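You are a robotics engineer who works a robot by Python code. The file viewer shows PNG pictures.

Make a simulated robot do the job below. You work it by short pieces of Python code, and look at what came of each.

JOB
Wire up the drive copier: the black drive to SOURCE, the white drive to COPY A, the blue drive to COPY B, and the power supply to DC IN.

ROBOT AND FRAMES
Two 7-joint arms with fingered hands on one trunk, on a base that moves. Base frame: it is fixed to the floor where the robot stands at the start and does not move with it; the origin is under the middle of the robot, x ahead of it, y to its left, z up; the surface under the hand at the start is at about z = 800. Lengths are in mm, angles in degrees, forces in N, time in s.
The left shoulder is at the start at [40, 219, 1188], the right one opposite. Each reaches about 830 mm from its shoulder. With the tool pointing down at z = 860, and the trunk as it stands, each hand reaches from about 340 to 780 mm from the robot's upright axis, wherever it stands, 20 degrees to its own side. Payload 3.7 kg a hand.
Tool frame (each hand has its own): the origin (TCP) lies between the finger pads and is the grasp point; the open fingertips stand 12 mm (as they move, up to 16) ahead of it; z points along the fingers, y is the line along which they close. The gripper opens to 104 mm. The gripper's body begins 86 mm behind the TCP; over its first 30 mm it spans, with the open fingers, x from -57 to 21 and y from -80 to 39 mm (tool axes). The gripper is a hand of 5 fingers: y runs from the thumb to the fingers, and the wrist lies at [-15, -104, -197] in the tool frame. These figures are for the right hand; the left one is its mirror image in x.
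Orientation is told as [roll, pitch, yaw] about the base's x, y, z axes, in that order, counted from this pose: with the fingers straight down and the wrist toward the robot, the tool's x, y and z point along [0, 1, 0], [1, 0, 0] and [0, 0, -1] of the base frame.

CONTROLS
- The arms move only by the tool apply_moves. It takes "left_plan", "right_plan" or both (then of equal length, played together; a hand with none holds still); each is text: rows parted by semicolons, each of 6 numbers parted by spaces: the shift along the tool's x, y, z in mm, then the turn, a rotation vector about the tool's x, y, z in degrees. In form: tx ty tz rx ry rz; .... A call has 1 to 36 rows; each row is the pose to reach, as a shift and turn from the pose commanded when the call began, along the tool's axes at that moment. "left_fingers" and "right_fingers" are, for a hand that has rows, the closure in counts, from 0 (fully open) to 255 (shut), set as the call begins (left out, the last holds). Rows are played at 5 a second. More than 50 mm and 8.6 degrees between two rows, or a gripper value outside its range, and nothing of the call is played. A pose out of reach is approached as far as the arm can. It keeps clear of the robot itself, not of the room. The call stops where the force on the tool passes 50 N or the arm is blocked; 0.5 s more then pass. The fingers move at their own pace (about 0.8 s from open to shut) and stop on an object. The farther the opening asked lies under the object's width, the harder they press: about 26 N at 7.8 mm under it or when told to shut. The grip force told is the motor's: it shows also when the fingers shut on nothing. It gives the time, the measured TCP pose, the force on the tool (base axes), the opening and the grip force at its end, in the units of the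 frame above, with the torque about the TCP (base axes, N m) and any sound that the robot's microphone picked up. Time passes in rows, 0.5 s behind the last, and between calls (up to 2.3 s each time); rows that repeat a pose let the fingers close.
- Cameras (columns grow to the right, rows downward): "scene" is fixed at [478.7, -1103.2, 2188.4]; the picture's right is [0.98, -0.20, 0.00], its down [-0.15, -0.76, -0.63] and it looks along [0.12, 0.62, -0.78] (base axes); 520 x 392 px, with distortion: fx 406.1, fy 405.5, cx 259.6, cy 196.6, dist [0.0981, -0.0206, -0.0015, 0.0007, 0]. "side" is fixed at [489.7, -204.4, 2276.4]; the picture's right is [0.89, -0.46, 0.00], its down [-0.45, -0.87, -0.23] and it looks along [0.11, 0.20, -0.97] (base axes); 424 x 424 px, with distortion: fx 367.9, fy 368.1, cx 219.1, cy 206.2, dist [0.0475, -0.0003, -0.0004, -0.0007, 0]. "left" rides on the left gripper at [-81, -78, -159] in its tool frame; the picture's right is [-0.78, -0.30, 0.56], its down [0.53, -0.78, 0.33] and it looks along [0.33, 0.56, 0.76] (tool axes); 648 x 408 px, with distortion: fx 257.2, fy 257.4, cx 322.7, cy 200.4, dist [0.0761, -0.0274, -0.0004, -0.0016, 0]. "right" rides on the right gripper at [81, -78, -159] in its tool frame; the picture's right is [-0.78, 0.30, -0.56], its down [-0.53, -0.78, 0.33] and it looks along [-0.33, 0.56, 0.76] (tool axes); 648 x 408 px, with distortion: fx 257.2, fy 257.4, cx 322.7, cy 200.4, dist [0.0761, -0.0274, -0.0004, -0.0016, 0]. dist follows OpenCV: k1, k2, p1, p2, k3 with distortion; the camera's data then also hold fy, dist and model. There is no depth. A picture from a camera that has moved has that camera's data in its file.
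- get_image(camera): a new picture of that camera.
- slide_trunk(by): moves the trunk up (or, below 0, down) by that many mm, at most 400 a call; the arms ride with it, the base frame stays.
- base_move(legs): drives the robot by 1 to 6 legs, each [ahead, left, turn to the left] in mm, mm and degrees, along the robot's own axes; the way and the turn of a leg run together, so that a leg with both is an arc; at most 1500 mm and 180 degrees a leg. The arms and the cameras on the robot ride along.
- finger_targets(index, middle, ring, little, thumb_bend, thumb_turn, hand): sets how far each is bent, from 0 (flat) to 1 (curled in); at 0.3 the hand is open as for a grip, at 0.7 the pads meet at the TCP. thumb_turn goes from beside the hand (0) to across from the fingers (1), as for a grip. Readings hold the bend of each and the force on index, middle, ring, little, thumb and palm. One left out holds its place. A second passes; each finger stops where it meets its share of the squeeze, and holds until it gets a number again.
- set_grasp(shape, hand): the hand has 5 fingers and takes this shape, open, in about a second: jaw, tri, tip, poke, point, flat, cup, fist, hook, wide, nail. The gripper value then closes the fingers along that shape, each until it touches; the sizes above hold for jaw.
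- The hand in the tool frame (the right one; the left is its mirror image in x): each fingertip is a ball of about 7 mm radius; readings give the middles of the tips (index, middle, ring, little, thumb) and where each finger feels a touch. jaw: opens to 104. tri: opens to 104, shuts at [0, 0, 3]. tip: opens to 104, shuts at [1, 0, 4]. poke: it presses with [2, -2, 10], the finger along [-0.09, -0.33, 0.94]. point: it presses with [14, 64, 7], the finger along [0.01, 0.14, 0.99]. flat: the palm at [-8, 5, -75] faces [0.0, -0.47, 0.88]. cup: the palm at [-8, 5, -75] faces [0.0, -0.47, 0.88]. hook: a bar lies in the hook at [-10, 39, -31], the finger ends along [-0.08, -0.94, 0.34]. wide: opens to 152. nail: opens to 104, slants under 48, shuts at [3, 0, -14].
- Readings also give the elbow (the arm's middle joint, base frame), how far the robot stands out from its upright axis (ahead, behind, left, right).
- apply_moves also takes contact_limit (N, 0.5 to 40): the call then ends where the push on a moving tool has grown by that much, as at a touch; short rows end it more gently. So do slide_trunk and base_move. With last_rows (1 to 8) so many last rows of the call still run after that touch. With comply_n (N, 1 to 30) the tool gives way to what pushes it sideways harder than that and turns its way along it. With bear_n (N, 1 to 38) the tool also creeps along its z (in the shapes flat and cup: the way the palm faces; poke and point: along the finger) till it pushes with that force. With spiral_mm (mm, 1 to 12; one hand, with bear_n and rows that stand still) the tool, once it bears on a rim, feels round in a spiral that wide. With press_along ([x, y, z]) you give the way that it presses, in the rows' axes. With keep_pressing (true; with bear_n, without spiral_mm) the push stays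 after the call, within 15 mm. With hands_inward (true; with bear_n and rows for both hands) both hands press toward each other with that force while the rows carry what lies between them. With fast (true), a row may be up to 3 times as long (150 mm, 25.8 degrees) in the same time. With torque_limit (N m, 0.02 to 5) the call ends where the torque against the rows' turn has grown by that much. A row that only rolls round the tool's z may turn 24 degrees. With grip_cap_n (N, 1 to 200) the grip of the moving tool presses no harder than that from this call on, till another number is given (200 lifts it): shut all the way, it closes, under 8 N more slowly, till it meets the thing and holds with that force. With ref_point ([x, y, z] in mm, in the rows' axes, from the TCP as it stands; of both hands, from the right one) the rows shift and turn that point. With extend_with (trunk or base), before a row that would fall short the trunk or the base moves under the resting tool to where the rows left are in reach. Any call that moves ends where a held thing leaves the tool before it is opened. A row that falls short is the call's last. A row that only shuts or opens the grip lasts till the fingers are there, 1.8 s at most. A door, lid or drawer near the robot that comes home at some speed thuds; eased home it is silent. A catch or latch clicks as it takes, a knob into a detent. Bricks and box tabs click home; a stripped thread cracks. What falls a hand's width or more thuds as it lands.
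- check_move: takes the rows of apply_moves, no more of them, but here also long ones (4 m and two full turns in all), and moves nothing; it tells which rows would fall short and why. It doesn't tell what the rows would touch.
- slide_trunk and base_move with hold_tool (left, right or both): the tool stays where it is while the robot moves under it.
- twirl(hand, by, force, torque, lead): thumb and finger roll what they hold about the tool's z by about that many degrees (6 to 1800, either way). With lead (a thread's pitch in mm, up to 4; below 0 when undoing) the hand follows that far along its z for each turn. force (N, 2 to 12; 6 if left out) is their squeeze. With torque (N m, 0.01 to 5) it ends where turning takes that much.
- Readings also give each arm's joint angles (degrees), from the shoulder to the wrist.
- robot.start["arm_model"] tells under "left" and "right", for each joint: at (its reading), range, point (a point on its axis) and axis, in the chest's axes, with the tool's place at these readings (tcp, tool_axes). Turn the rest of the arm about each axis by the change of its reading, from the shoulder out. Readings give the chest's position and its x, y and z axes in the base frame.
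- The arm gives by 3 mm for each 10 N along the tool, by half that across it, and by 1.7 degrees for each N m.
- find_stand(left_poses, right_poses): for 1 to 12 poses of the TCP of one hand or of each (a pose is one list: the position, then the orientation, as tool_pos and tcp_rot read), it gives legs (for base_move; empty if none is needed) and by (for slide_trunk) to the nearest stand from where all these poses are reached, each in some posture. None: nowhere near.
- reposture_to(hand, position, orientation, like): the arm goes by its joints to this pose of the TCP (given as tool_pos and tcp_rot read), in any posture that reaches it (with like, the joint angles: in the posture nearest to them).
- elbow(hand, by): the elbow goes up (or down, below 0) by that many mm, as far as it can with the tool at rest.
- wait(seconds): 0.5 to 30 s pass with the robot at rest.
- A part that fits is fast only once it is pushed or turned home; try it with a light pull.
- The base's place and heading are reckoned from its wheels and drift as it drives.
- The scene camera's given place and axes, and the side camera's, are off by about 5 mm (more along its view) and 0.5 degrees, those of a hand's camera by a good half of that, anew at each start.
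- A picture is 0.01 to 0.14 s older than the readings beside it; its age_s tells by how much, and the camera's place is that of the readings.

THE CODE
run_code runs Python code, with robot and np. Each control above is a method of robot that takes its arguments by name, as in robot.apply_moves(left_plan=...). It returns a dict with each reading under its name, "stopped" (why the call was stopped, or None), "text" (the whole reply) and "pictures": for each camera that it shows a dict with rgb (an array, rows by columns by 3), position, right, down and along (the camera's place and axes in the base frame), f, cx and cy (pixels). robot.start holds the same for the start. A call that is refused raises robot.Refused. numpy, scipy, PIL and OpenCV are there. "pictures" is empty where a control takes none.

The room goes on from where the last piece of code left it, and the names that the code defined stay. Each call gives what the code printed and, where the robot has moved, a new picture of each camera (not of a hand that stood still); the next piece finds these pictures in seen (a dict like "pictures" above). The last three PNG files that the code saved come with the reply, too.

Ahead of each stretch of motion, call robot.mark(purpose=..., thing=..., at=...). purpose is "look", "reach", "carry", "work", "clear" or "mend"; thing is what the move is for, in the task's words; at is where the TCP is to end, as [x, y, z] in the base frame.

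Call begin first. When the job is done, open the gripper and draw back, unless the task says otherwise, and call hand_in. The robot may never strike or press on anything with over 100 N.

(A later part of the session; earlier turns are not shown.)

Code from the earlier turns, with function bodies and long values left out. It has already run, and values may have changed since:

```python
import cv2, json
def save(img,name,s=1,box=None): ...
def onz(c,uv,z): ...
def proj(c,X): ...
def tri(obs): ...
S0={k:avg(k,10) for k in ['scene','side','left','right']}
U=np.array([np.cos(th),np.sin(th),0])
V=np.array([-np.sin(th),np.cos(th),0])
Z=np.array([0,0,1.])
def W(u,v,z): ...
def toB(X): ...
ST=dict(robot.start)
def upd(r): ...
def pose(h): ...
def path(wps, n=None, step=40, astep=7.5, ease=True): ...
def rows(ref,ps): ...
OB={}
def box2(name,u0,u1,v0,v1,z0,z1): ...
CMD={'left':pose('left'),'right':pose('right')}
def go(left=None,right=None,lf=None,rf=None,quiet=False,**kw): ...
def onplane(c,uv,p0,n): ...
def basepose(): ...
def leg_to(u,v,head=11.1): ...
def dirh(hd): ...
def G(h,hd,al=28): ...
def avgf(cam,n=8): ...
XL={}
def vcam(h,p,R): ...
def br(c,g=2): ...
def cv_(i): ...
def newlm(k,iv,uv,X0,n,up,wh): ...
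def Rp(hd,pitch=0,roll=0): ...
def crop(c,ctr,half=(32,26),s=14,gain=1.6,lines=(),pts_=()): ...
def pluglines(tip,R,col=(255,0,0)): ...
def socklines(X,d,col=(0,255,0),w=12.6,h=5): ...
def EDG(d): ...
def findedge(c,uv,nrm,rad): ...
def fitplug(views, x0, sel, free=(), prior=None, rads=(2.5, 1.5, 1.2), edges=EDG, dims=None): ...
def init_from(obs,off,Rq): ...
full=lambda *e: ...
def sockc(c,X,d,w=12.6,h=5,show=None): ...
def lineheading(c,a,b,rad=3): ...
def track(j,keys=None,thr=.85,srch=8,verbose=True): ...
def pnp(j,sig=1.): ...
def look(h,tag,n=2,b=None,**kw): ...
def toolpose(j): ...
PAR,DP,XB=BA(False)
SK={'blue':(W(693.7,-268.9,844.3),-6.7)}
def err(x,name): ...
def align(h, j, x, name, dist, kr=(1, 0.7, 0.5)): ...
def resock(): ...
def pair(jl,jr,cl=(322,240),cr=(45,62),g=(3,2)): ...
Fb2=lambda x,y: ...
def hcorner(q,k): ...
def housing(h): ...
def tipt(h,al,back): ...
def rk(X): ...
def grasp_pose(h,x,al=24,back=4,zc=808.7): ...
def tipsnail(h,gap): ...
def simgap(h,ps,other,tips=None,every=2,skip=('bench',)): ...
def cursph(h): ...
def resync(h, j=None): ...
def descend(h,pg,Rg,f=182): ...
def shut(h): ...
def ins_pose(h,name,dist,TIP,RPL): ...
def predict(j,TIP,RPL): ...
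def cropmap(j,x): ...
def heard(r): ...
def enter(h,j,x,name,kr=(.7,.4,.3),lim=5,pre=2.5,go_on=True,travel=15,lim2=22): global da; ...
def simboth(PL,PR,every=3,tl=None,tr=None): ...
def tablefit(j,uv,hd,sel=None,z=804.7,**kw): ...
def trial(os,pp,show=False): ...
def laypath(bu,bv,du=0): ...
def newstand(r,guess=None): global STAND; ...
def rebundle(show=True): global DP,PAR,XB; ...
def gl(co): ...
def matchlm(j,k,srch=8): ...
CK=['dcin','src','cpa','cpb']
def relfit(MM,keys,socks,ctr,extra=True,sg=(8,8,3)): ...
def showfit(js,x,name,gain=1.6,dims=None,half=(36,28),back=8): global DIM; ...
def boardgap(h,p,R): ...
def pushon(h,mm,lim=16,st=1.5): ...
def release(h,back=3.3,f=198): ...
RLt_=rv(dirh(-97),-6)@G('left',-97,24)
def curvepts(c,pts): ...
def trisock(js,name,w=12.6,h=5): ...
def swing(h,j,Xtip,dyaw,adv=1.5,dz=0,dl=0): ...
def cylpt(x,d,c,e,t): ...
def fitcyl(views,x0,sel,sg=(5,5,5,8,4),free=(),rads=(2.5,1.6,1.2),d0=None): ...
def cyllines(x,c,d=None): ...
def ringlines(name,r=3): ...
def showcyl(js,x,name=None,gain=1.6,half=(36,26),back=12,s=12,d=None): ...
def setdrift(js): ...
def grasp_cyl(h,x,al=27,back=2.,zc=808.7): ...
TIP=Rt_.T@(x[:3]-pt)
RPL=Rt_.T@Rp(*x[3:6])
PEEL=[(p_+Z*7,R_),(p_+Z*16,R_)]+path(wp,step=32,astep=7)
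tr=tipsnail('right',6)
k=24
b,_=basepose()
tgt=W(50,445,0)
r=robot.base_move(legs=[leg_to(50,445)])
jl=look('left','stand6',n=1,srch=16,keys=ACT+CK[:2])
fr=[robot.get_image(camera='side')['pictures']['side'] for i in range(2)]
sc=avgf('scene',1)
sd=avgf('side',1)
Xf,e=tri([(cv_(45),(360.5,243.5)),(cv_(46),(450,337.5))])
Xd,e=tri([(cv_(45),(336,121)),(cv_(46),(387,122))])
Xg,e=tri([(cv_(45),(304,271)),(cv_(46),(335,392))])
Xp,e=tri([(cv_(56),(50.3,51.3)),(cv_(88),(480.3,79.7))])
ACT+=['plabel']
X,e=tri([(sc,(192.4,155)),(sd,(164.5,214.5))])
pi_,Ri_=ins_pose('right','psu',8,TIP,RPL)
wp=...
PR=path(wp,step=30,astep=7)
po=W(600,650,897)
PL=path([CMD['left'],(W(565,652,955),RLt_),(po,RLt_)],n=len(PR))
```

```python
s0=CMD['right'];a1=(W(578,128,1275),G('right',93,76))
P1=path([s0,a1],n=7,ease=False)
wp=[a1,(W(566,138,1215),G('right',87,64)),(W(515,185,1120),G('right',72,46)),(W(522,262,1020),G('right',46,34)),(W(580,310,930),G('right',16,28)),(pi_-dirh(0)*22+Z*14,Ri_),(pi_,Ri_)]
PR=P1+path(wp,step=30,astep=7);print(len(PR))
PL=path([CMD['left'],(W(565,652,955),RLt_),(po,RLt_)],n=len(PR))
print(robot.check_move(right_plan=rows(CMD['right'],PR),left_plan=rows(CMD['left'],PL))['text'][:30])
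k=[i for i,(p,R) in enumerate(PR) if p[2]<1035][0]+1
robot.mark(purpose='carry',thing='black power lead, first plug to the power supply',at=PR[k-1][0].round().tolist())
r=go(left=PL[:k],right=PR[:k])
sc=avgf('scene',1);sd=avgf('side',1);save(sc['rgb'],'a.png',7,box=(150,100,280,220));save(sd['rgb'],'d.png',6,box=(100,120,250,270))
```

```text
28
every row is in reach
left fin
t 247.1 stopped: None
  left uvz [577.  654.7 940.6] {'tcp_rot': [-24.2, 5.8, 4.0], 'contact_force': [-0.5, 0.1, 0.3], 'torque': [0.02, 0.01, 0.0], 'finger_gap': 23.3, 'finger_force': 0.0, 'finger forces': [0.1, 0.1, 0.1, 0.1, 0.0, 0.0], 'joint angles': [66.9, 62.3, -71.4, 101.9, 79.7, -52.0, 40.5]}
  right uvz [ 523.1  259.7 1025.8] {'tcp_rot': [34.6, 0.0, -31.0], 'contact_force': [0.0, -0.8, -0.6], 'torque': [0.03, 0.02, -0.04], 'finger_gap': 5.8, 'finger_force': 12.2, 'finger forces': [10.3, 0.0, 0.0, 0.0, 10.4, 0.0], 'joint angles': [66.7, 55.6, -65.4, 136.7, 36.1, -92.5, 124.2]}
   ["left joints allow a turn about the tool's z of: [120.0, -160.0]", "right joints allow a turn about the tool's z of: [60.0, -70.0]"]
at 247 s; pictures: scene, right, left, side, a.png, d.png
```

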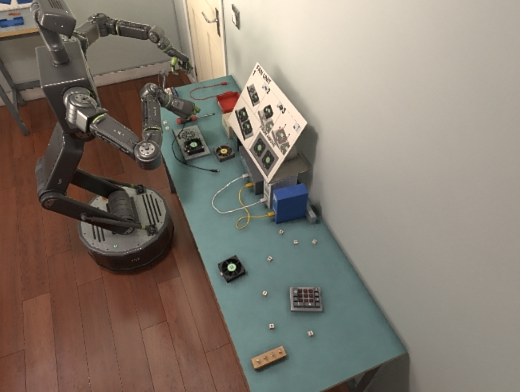

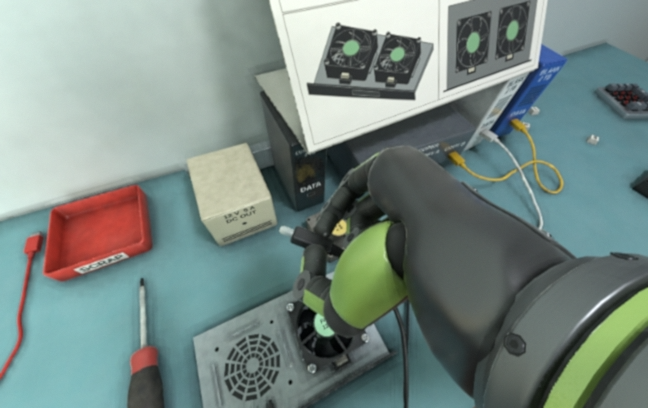

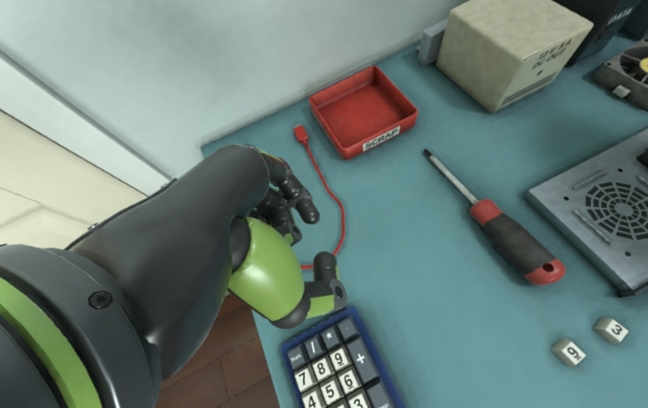

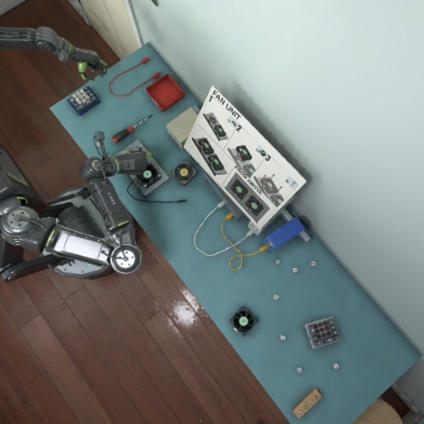

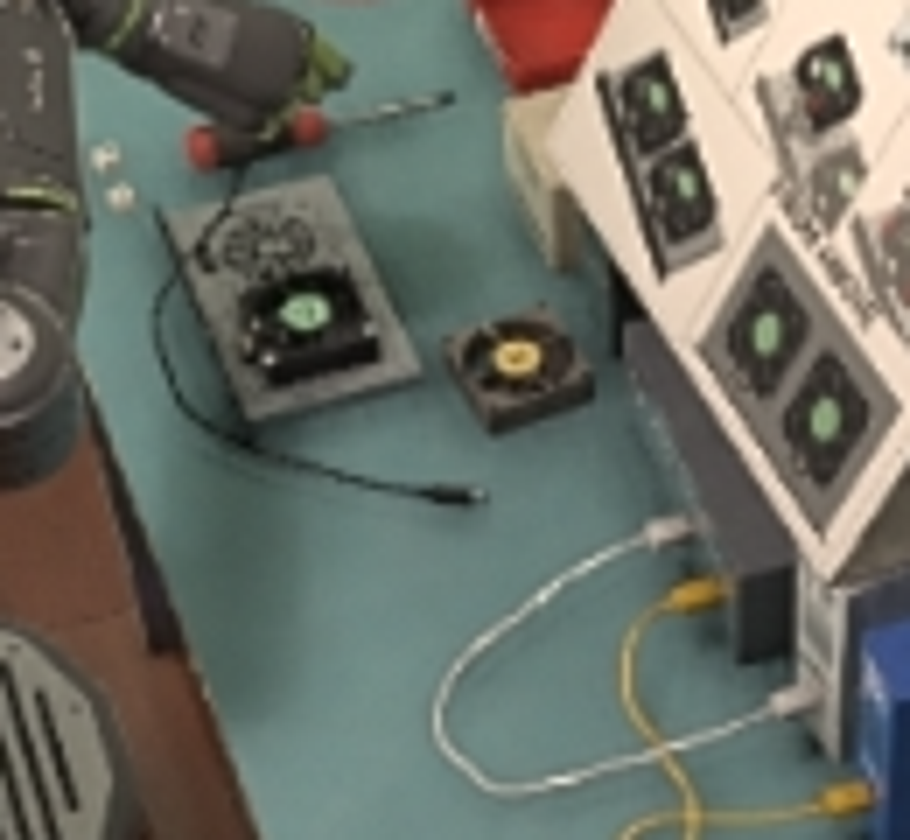

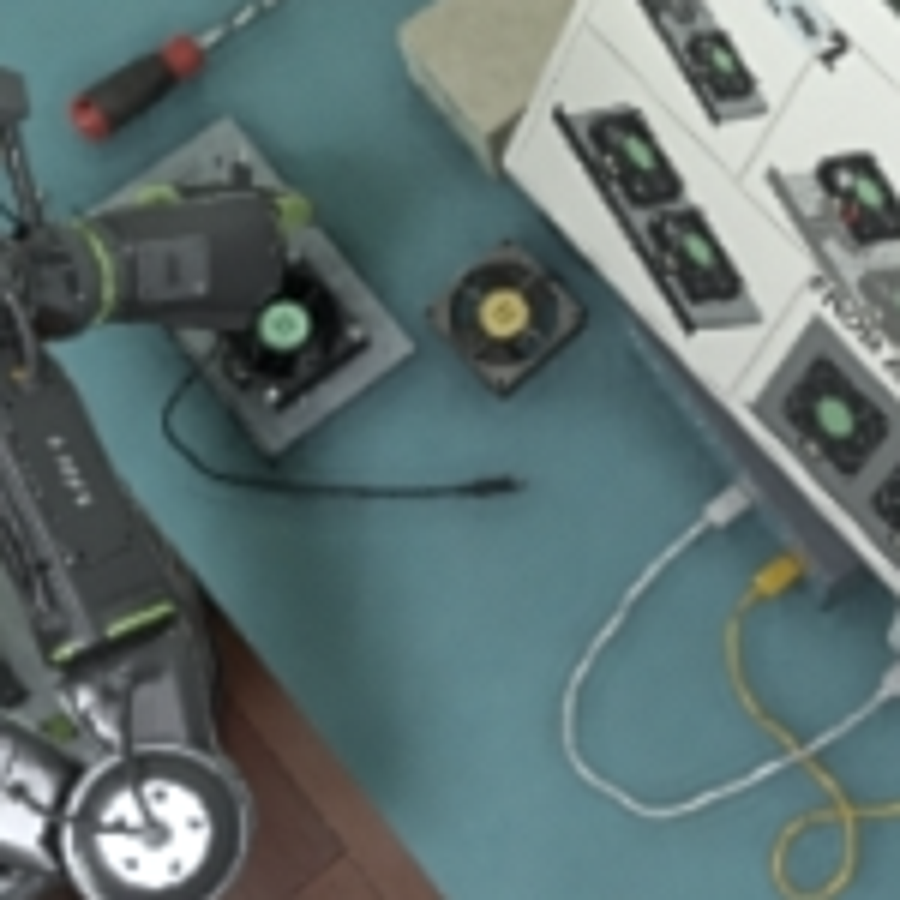

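```python
robot.mark(purpose='carry',thing='black power lead, first plug to the power supply',at=PR[-1][0].round().tolist())
r=go(left=PL[k:],right=PR[k:])
jl=look('left','psu_pre',n=5,thr=.8);jr=look('right','psu_pre',n=5,thr=.8)
x0=predict(jr,TIP,RPL);err(x0,'psu');showcyl([jl,jr],x0,'psu',1.5,half=(38,28),back=8)
save(br(cv_(jr),1.4),'d.png',1.8)
```

```text
t 249.7 stopped: None
  left uvz [600.8 652.2 895.6] {'tcp_rot': [-24.2, 5.8, 4.0], 'contact_force': [-0.6, -0.7, 0.7], 'torque': [-0.01, -0.03, -0.01], 'finger_gap': 23.3, 'finger_force': 0.0, 'finger forces': [0.0, 0.1, 0.0, 0.1, 0.0, 0.1], 'joint angles': [64.1, 57.2, -74.1, 93.7, 78.5, -46.6, 36.8]}
  right uvz [651.9 309.  833.6] {'tcp_rot': [27.2, -0.1, -79.4], 'contact_force': [-2.4, -1.2, -1.5], 'torque': [0.0, -0.02, 0.04], 'finger_gap': 3.3, 'finger_force': 19.9, 'finger forces': [17.8, 0.0, 0.0, 0.0, 17.7, 0.0], 'joint angles': [61.8, 9.8, -80.6, 69.0, 22.0, -104.1, 154.4]}
   ["left joints allow a turn about the tool's z of: [100.0, -140.0]", "right joints allow a turn about the tool's z of: [70.0, -360.0]"]
89 psu_pre left ['plabel 0.91']
  pnp 89 [-0.02 -0.29  0.41 -0.06 -0.02 -0.02] {'plabel': 0.02}
90 psu_pre right ['ofan 0.93', 'kdata 0.77-', 'plabel 0.84']
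  pnp 90 [-0.28  1.25  0.1   0.05  0.04 -0.39] {'ofan': 0.15, 'plabel': 0.08}
psu along -5.51 left 4.55 up 1.18  dyaw -0.3 pitch 0.1 roll -0.2
at 250 s; pictures: scene, right, left, side, a.png, d.png
```

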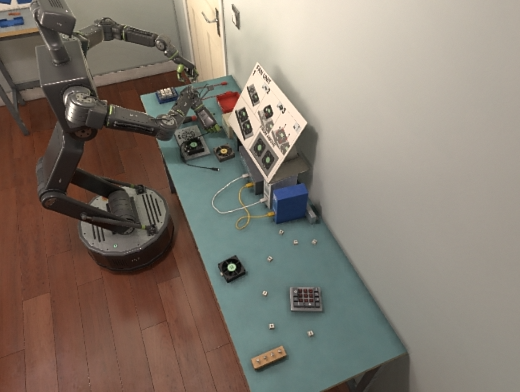

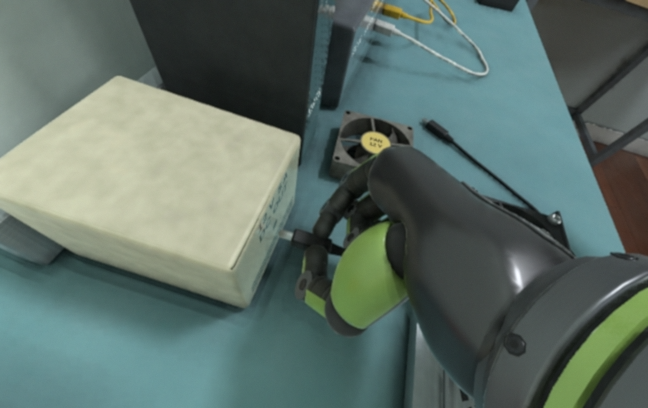

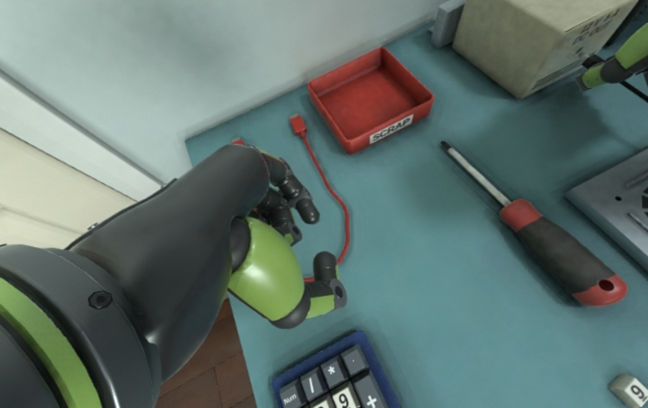

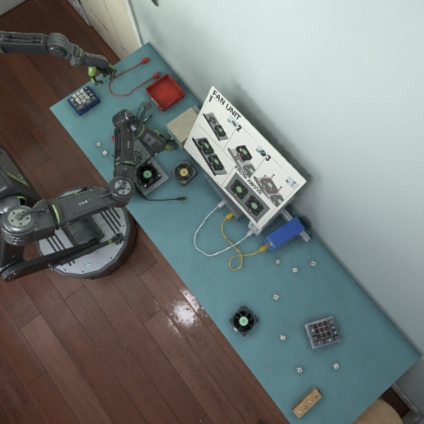

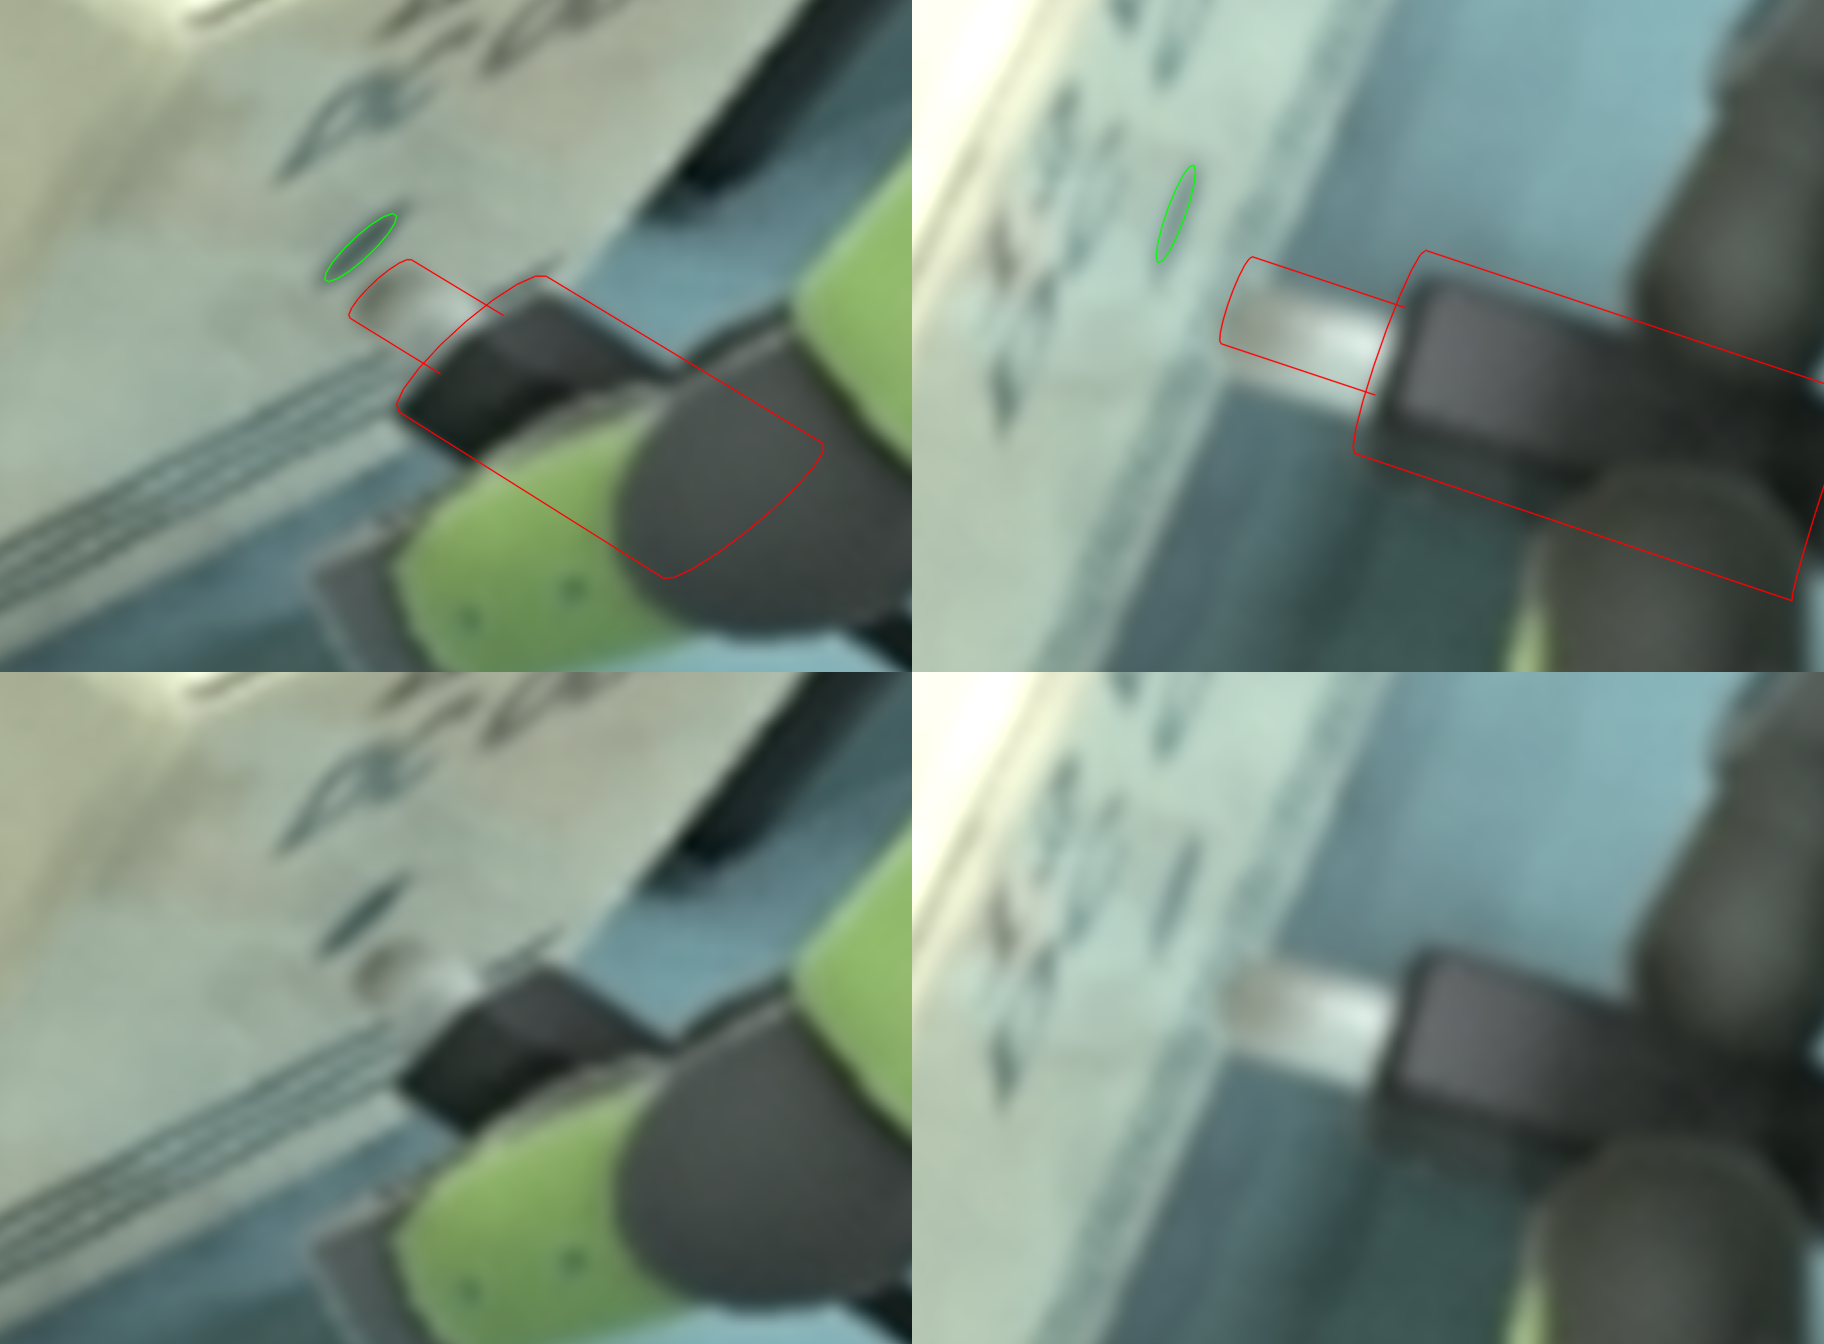

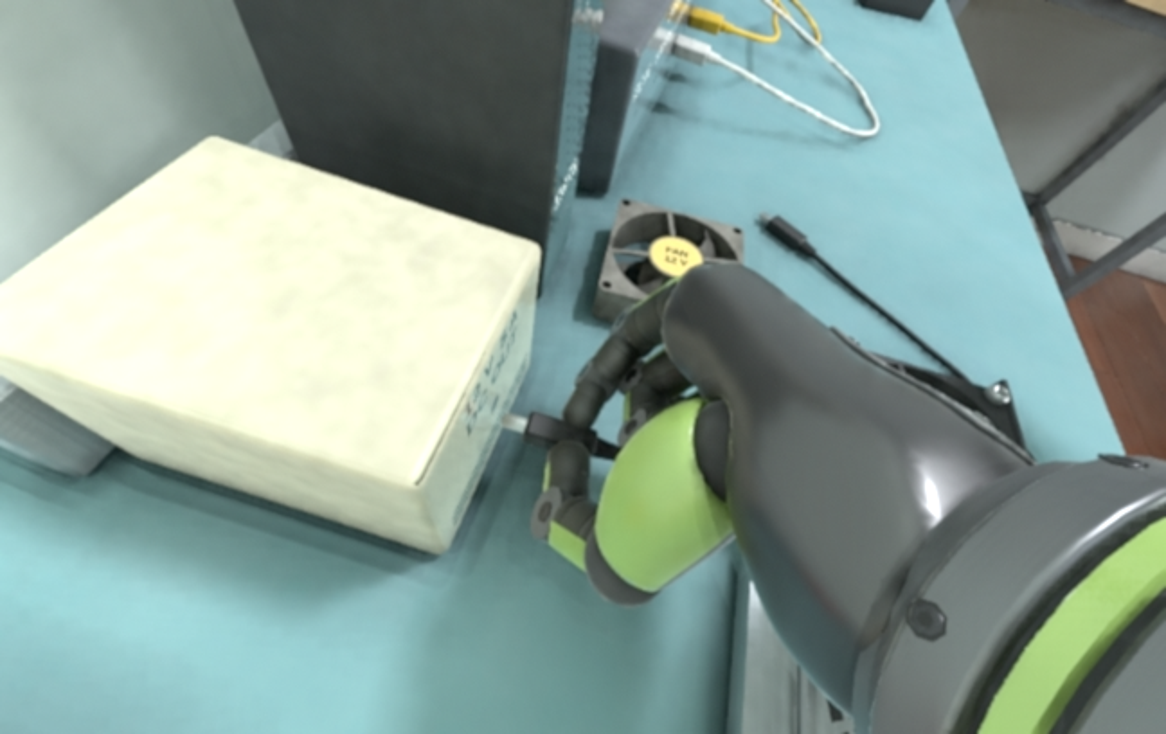

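```python
sc=avgf('scene',6);sd=avgf('side',6)
save(np.hstack([crop(sc,(195,150),s=13,half=(34,30),gain=1.7)[0],crop(S0['scene'] if 'f32' in S0['scene'] else {**S0['scene'],'f32':S0['scene']['rgb'].astype(np.float32)},(195,150),s=13,half=(34,30),gain=1.7)[0]]),'a.png')
save(np.hstack([crop(sd,(152,180),s=12,half=(38,34),gain=1.7)[0],crop({**S0['side'],'f32':S0['side']['rgb'].astype(np.float32)},(152,180),s=12,half=(38,34),gain=1.7)[0]]),'d.png')
save(crop(cv_(jr),(510,200),s=7,half=(90,80),gain=2)[0],'e.png')
print(ST['text'])
```

```text
time: 249.7
left_tool_pos: [464.0, 755.7, 895.6]
left_tcp_rot: [-24.2, 5.8, 4.0]
left_contact_force: [-0.6, -0.7, 0.7]
left_torque: [-0.01, -0.03, -0.01]
left_finger_gap: 23.3
left_finger_force: 0.0
left_shape: nail
left_bend: [0.71, 0.93, 0.95, 0.96, 0.5, 1.0]
left_finger forces: [0.0, 0.1, 0.0, 0.1, 0.0, 0.1]
left_fingertips: [[-2.0, 19.1, -12.8], [7.2, -3.9, -46.5], [25.0, -7.2, -54.9], [35.8, -8.3, -62.0], [-1.9, -20.5, -15.0]]
left_joint angles: [64.1, 57.2, -74.1, 93.7, 78.5, -46.6, 36.8]
left_elbow: [99.6, 944.1, 1112.6]
right_tool_pos: [580.2, 428.7, 833.6]
right_tcp_rot: [27.2, -0.1, -79.4]
right_contact_force: [-2.4, -1.2, -1.5]
right_torque: [0.0, -0.02, 0.04]
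right_finger_gap: 3.3
right_finger_force: 19.9
right_shape: nail
right_bend: [0.75, 1.0, 1.0, 1.0, 0.5, 1.0]
right_finger forces: [17.8, 0.0, 0.0, 0.0, 17.7, 0.0]
right_fingertips: [[3.6, 7.5, -13.2], [-8.4, -2.0, -58.6], [-24.1, -4.3, -66.3], [-37.4, -5.1, -70.4], [2.0, -13.1, -15.3]]
right_touch: [[2.0, 2.9, -11.3], -, -, -, [1.1, -8.3, -12.4]]
right_joint angles: [61.8, 9.8, -80.6, 69.0, 22.0, -104.1, 154.4]
right_elbow: [337.8, 249.8, 1042.9]
left joints allow a turn about the tool's z of: [100.0, -140.0]
right joints allow a turn about the tool's z of: [70.0, -360.0]
trunk travel left (down, up): [-425.0, 46.0]
robot x, y, heading: [-21.8, 438.3, 10.5]
stands out: [603.0, 324.0, 548.0, 323.0]
chest position: [-22.6, 440.3, 1190.0]
chest axes: [[0.9833, 0.1822, -0.0023], [-0.1822, 0.9833, -0.0013], [0.0021, 0.0017, 1.0]]
at 250 s; pictures: a.png, d.png, e.png
```

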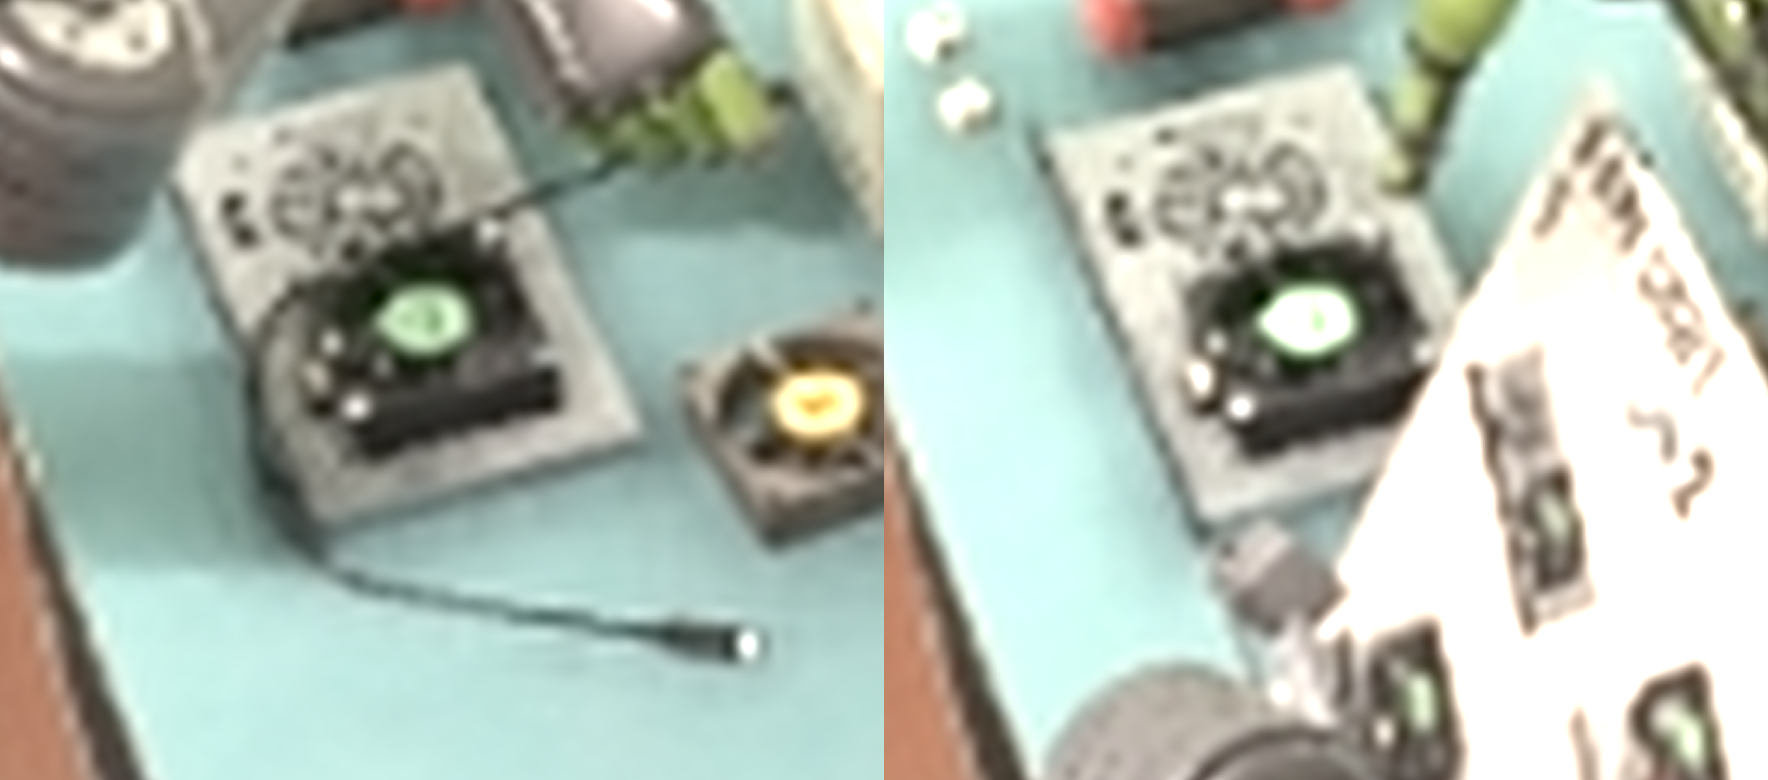

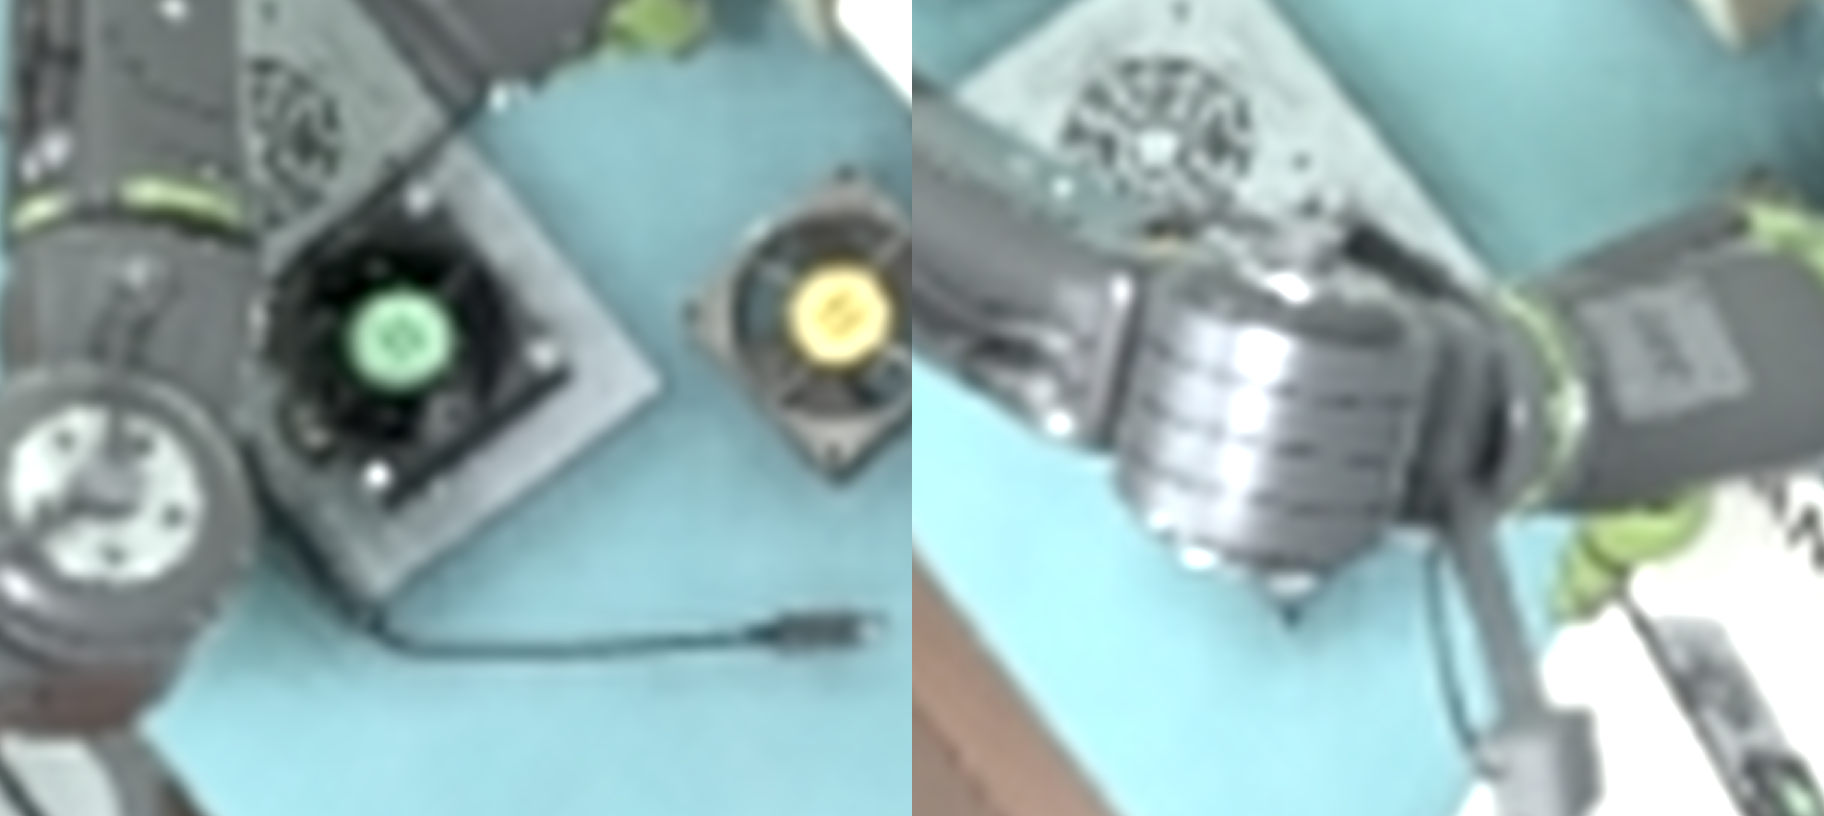

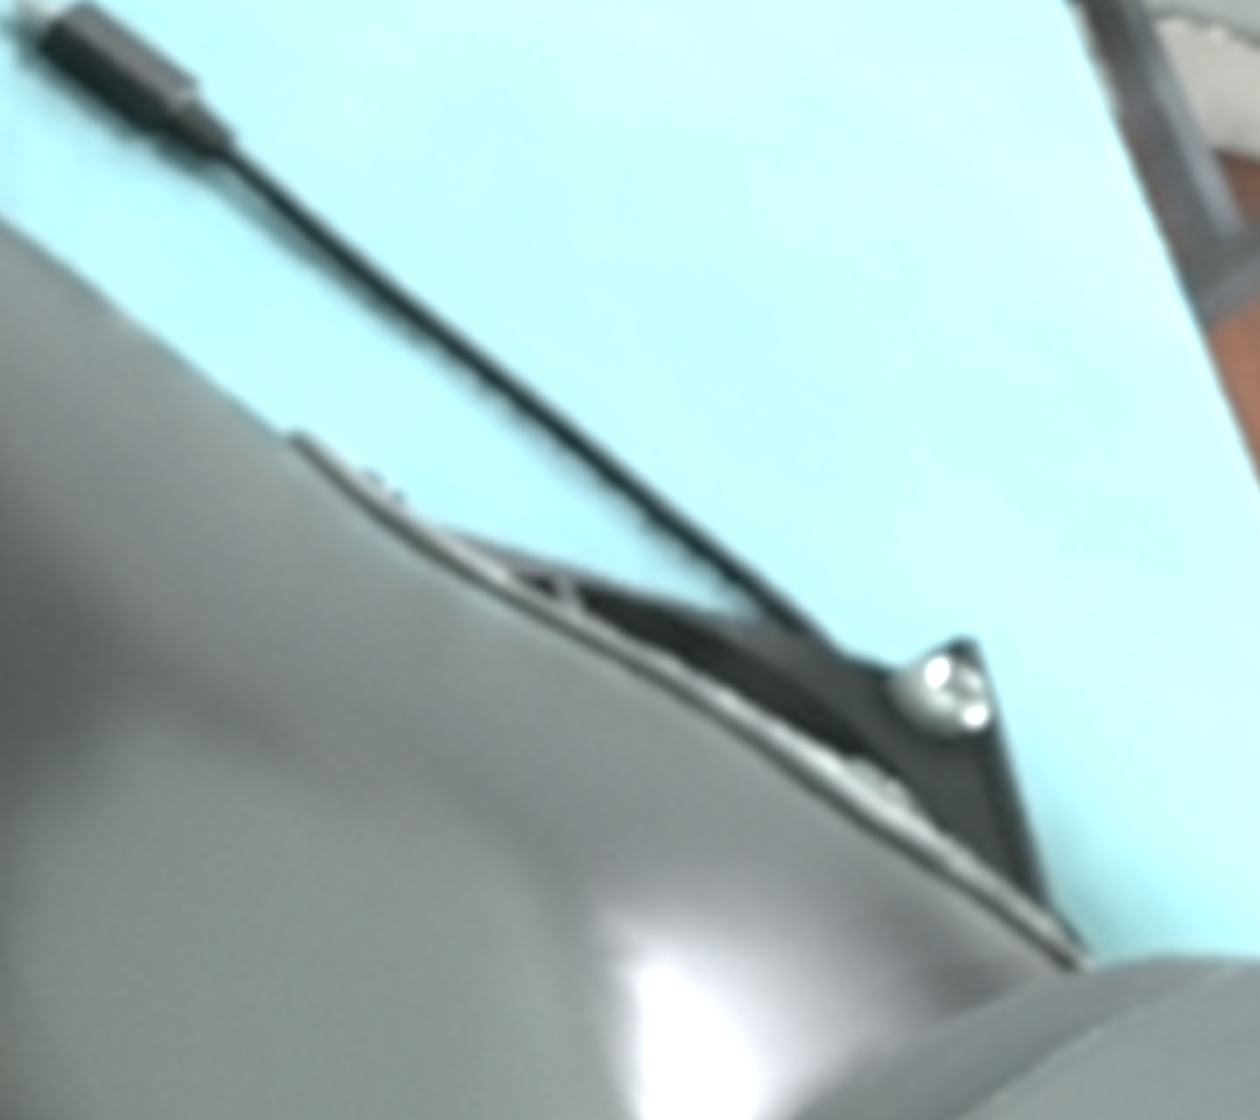

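```python
r=upd(robot.wait(seconds=1));print([l for l in r['text'].split('\n') if 'right' in l and('force' in l or 'gap' in l or 'touch' in l or 'torque' in l)])
jl=look('left','psu_pre',n=5,thr=.8);jr=look('right','psu_pre',n=5,thr=.8)
save(crop(cv_(jl),(600,130),s=7,half=(48,90),gain=2)[0],'e.png')
for nm,P_ in(('scene',[(170,138),(192,140),(184,143),(181,148),(182,156),(186,163)]),):
    print([toB(onz(sc,(161+a/13,120+b/13),z)).round() for (a,b),z in(((610,165),840),((480,213),835),((300,290),830),((255,360),822),((262,470),810),((330,570),803),((640,630),803))])
```

```text
['right_contact_force: [-2.5, -1.5, 0.3]', 'right_mean force: [-1.96, -0.84, -0.35]', 'right_torque: [0.04, -0.06, 0.05]', 'right_finger_gap: 3.1', 'right_finger_force: 25.8', 'right_finger forces: [24.1, 0.0, 0.0, 0.0, 24.0, 0.1]', 'right_touch: [[0.7, 3.1, -10.4], -, -, -, [-0.2, -8.8, -11.3]]']
91 psu_pre left ['plabel 0.99']
  pnp 91 [ 0.13 -0.15  0.36 -0.04 -0.03  0.  ] {'plabel': 0.02}
92 psu_pre right ['ofan 1.00', 'kdata 0.78-', 'plabel 0.92']
  pnp 92 [-0.82  2.4   0.09  0.03  0.07 -0.37] {'ofan': 0.14, 'plabel': 0.07}
[array([595., 310., 840.]), array([543., 308., 835.]), array([470., 298., 830.]), array([446., 277., 822.]), array([435., 233., 810.]), array([445., 182., 803.]), array([539., 112., 803.])]
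at 251 s; pictures: scene, side, e.png
```

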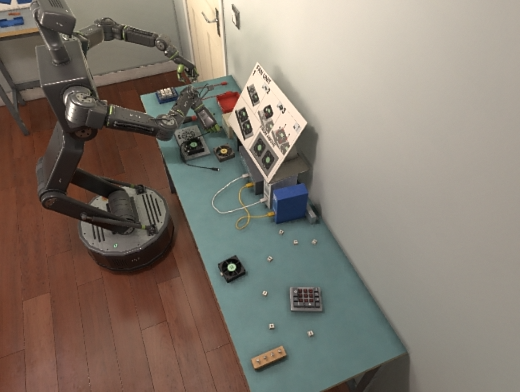

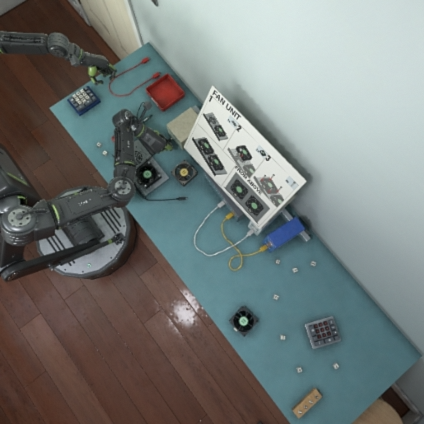

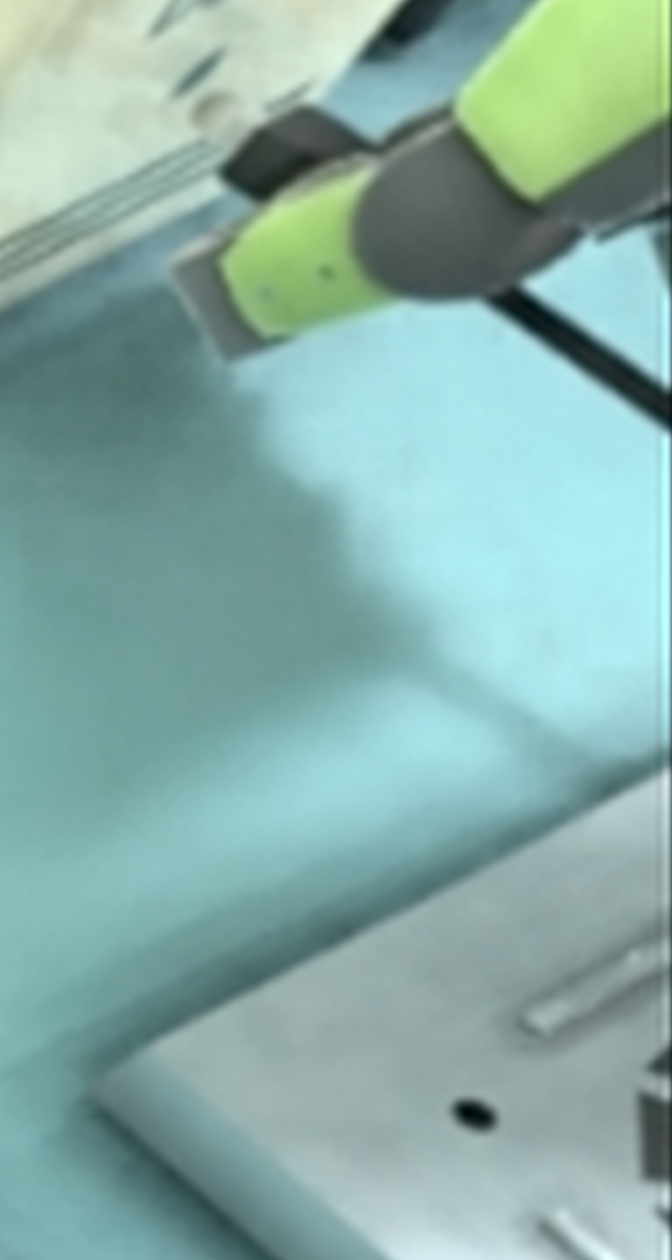

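```python
sc2=avgf('scene',6);sd2=avgf('side',6)
def shiftpx(a,b,ctr,h=7):
    A=cv2.resize(cv2.cvtColor(a['rgb'],cv2.COLOR_RGB2GRAY).astype(np.float32),None,fx=5,fy=5,interpolation=cv2.INTER_CUBIC);B=cv2.resize(cv2.cvtColor(b['rgb'],cv2.COLOR_RGB2GRAY).astype(np.float32),None,fx=5,fy=5,interpolation=cv2.INTER_CUBIC)
    x,y=int(ctr[0]*5),int(ctr[1]*5);t=A[y-5*h:y+5*h,x-5*h:x+5*h];m=cv2.matchTemplate(B[y-5*h-30:y+5*h+30,x-5*h-30:x+5*h+30],t,cv2.TM_CCOEFF_NORMED);yy,xx=np.unravel_index(m.argmax(),m.shape);return (xx-30)/5,(yy-30)/5,round(float(m.max()),2)
print('plate fan vs start',shiftpx(S0['scene'],sc2,(194,144.5),4),'vs before wait',shiftpx(sc,sc2,(194,144.5),5),shiftpx(sd,sd2,(147,174),5),'free plug',shiftpx(sd,sd2,(182,198),5))
Xs,e=tri([(cv_(jl),proj(cv_(jl),sockc(cv_(jl),SK['psu'][0],dirh(.4),5.5,5.5))),(cv_(jr),proj(cv_(jr),sockc(cv_(jr),SK['psu'][0],dirh(.4),5.5,5.5)))]);print(toB(Xs),e)
x0=predict(jr,TIP,RPL);x0[:3]+=V*1.2-U*.8
selCL=[('b+',.72,.95),('b-',.65,.95),('bf',35,70),('bf',-70,-35),('pf',-60,60)]
selCR=[('b+',.68,.92),('b-',.6,.92),('bf',40,65),('bf',-65,-40),('p+',.1,.6),('p-',.1,.6)]
x,d=fitcyl([cv_(jl),cv_(jr)],x0,[selCL,selCR],sg=(3,3,3,4,3),rads=(2.5,1.6,1.2),free=('Rb',))
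SK['now']=(Xs,.4);err(x,'now');showcyl([jl,jr],x,'now',1.5,half=(38,28),back=8,d=d)
```

```text
plate fan vs start (np.float64(0.0), np.float64(0.0), 0.99) vs before wait (np.float64(0.0), np.float64(0.0), 1.0) (np.float64(0.0), np.float64(0.0), 1.0) free plug (np.float64(0.0), np.float64(0.0), 1.0)
[689.7 311.8 845.3] [0. 0.]
tip [683.4  318.17 846.26] hp [2.86 0.27] {'Rb': np.float64(6.05)} sd [0.18 0.27 0.45 1.1  1.82 0.07] 
  res {'0b+': -0.25, '0b-': 0.16, '0bf': 0.99, '0pf': -0.05, '1b+': 0.09, '1b-': -0.18, '1bf': -0.2, '1p+': 0.64, '1p-': -0.1}
now along -6.28 left 6.46 up 0.92  dyaw 2.5 pitch 0.3 roll 0.0
at 251 s; pictures: a.png
```

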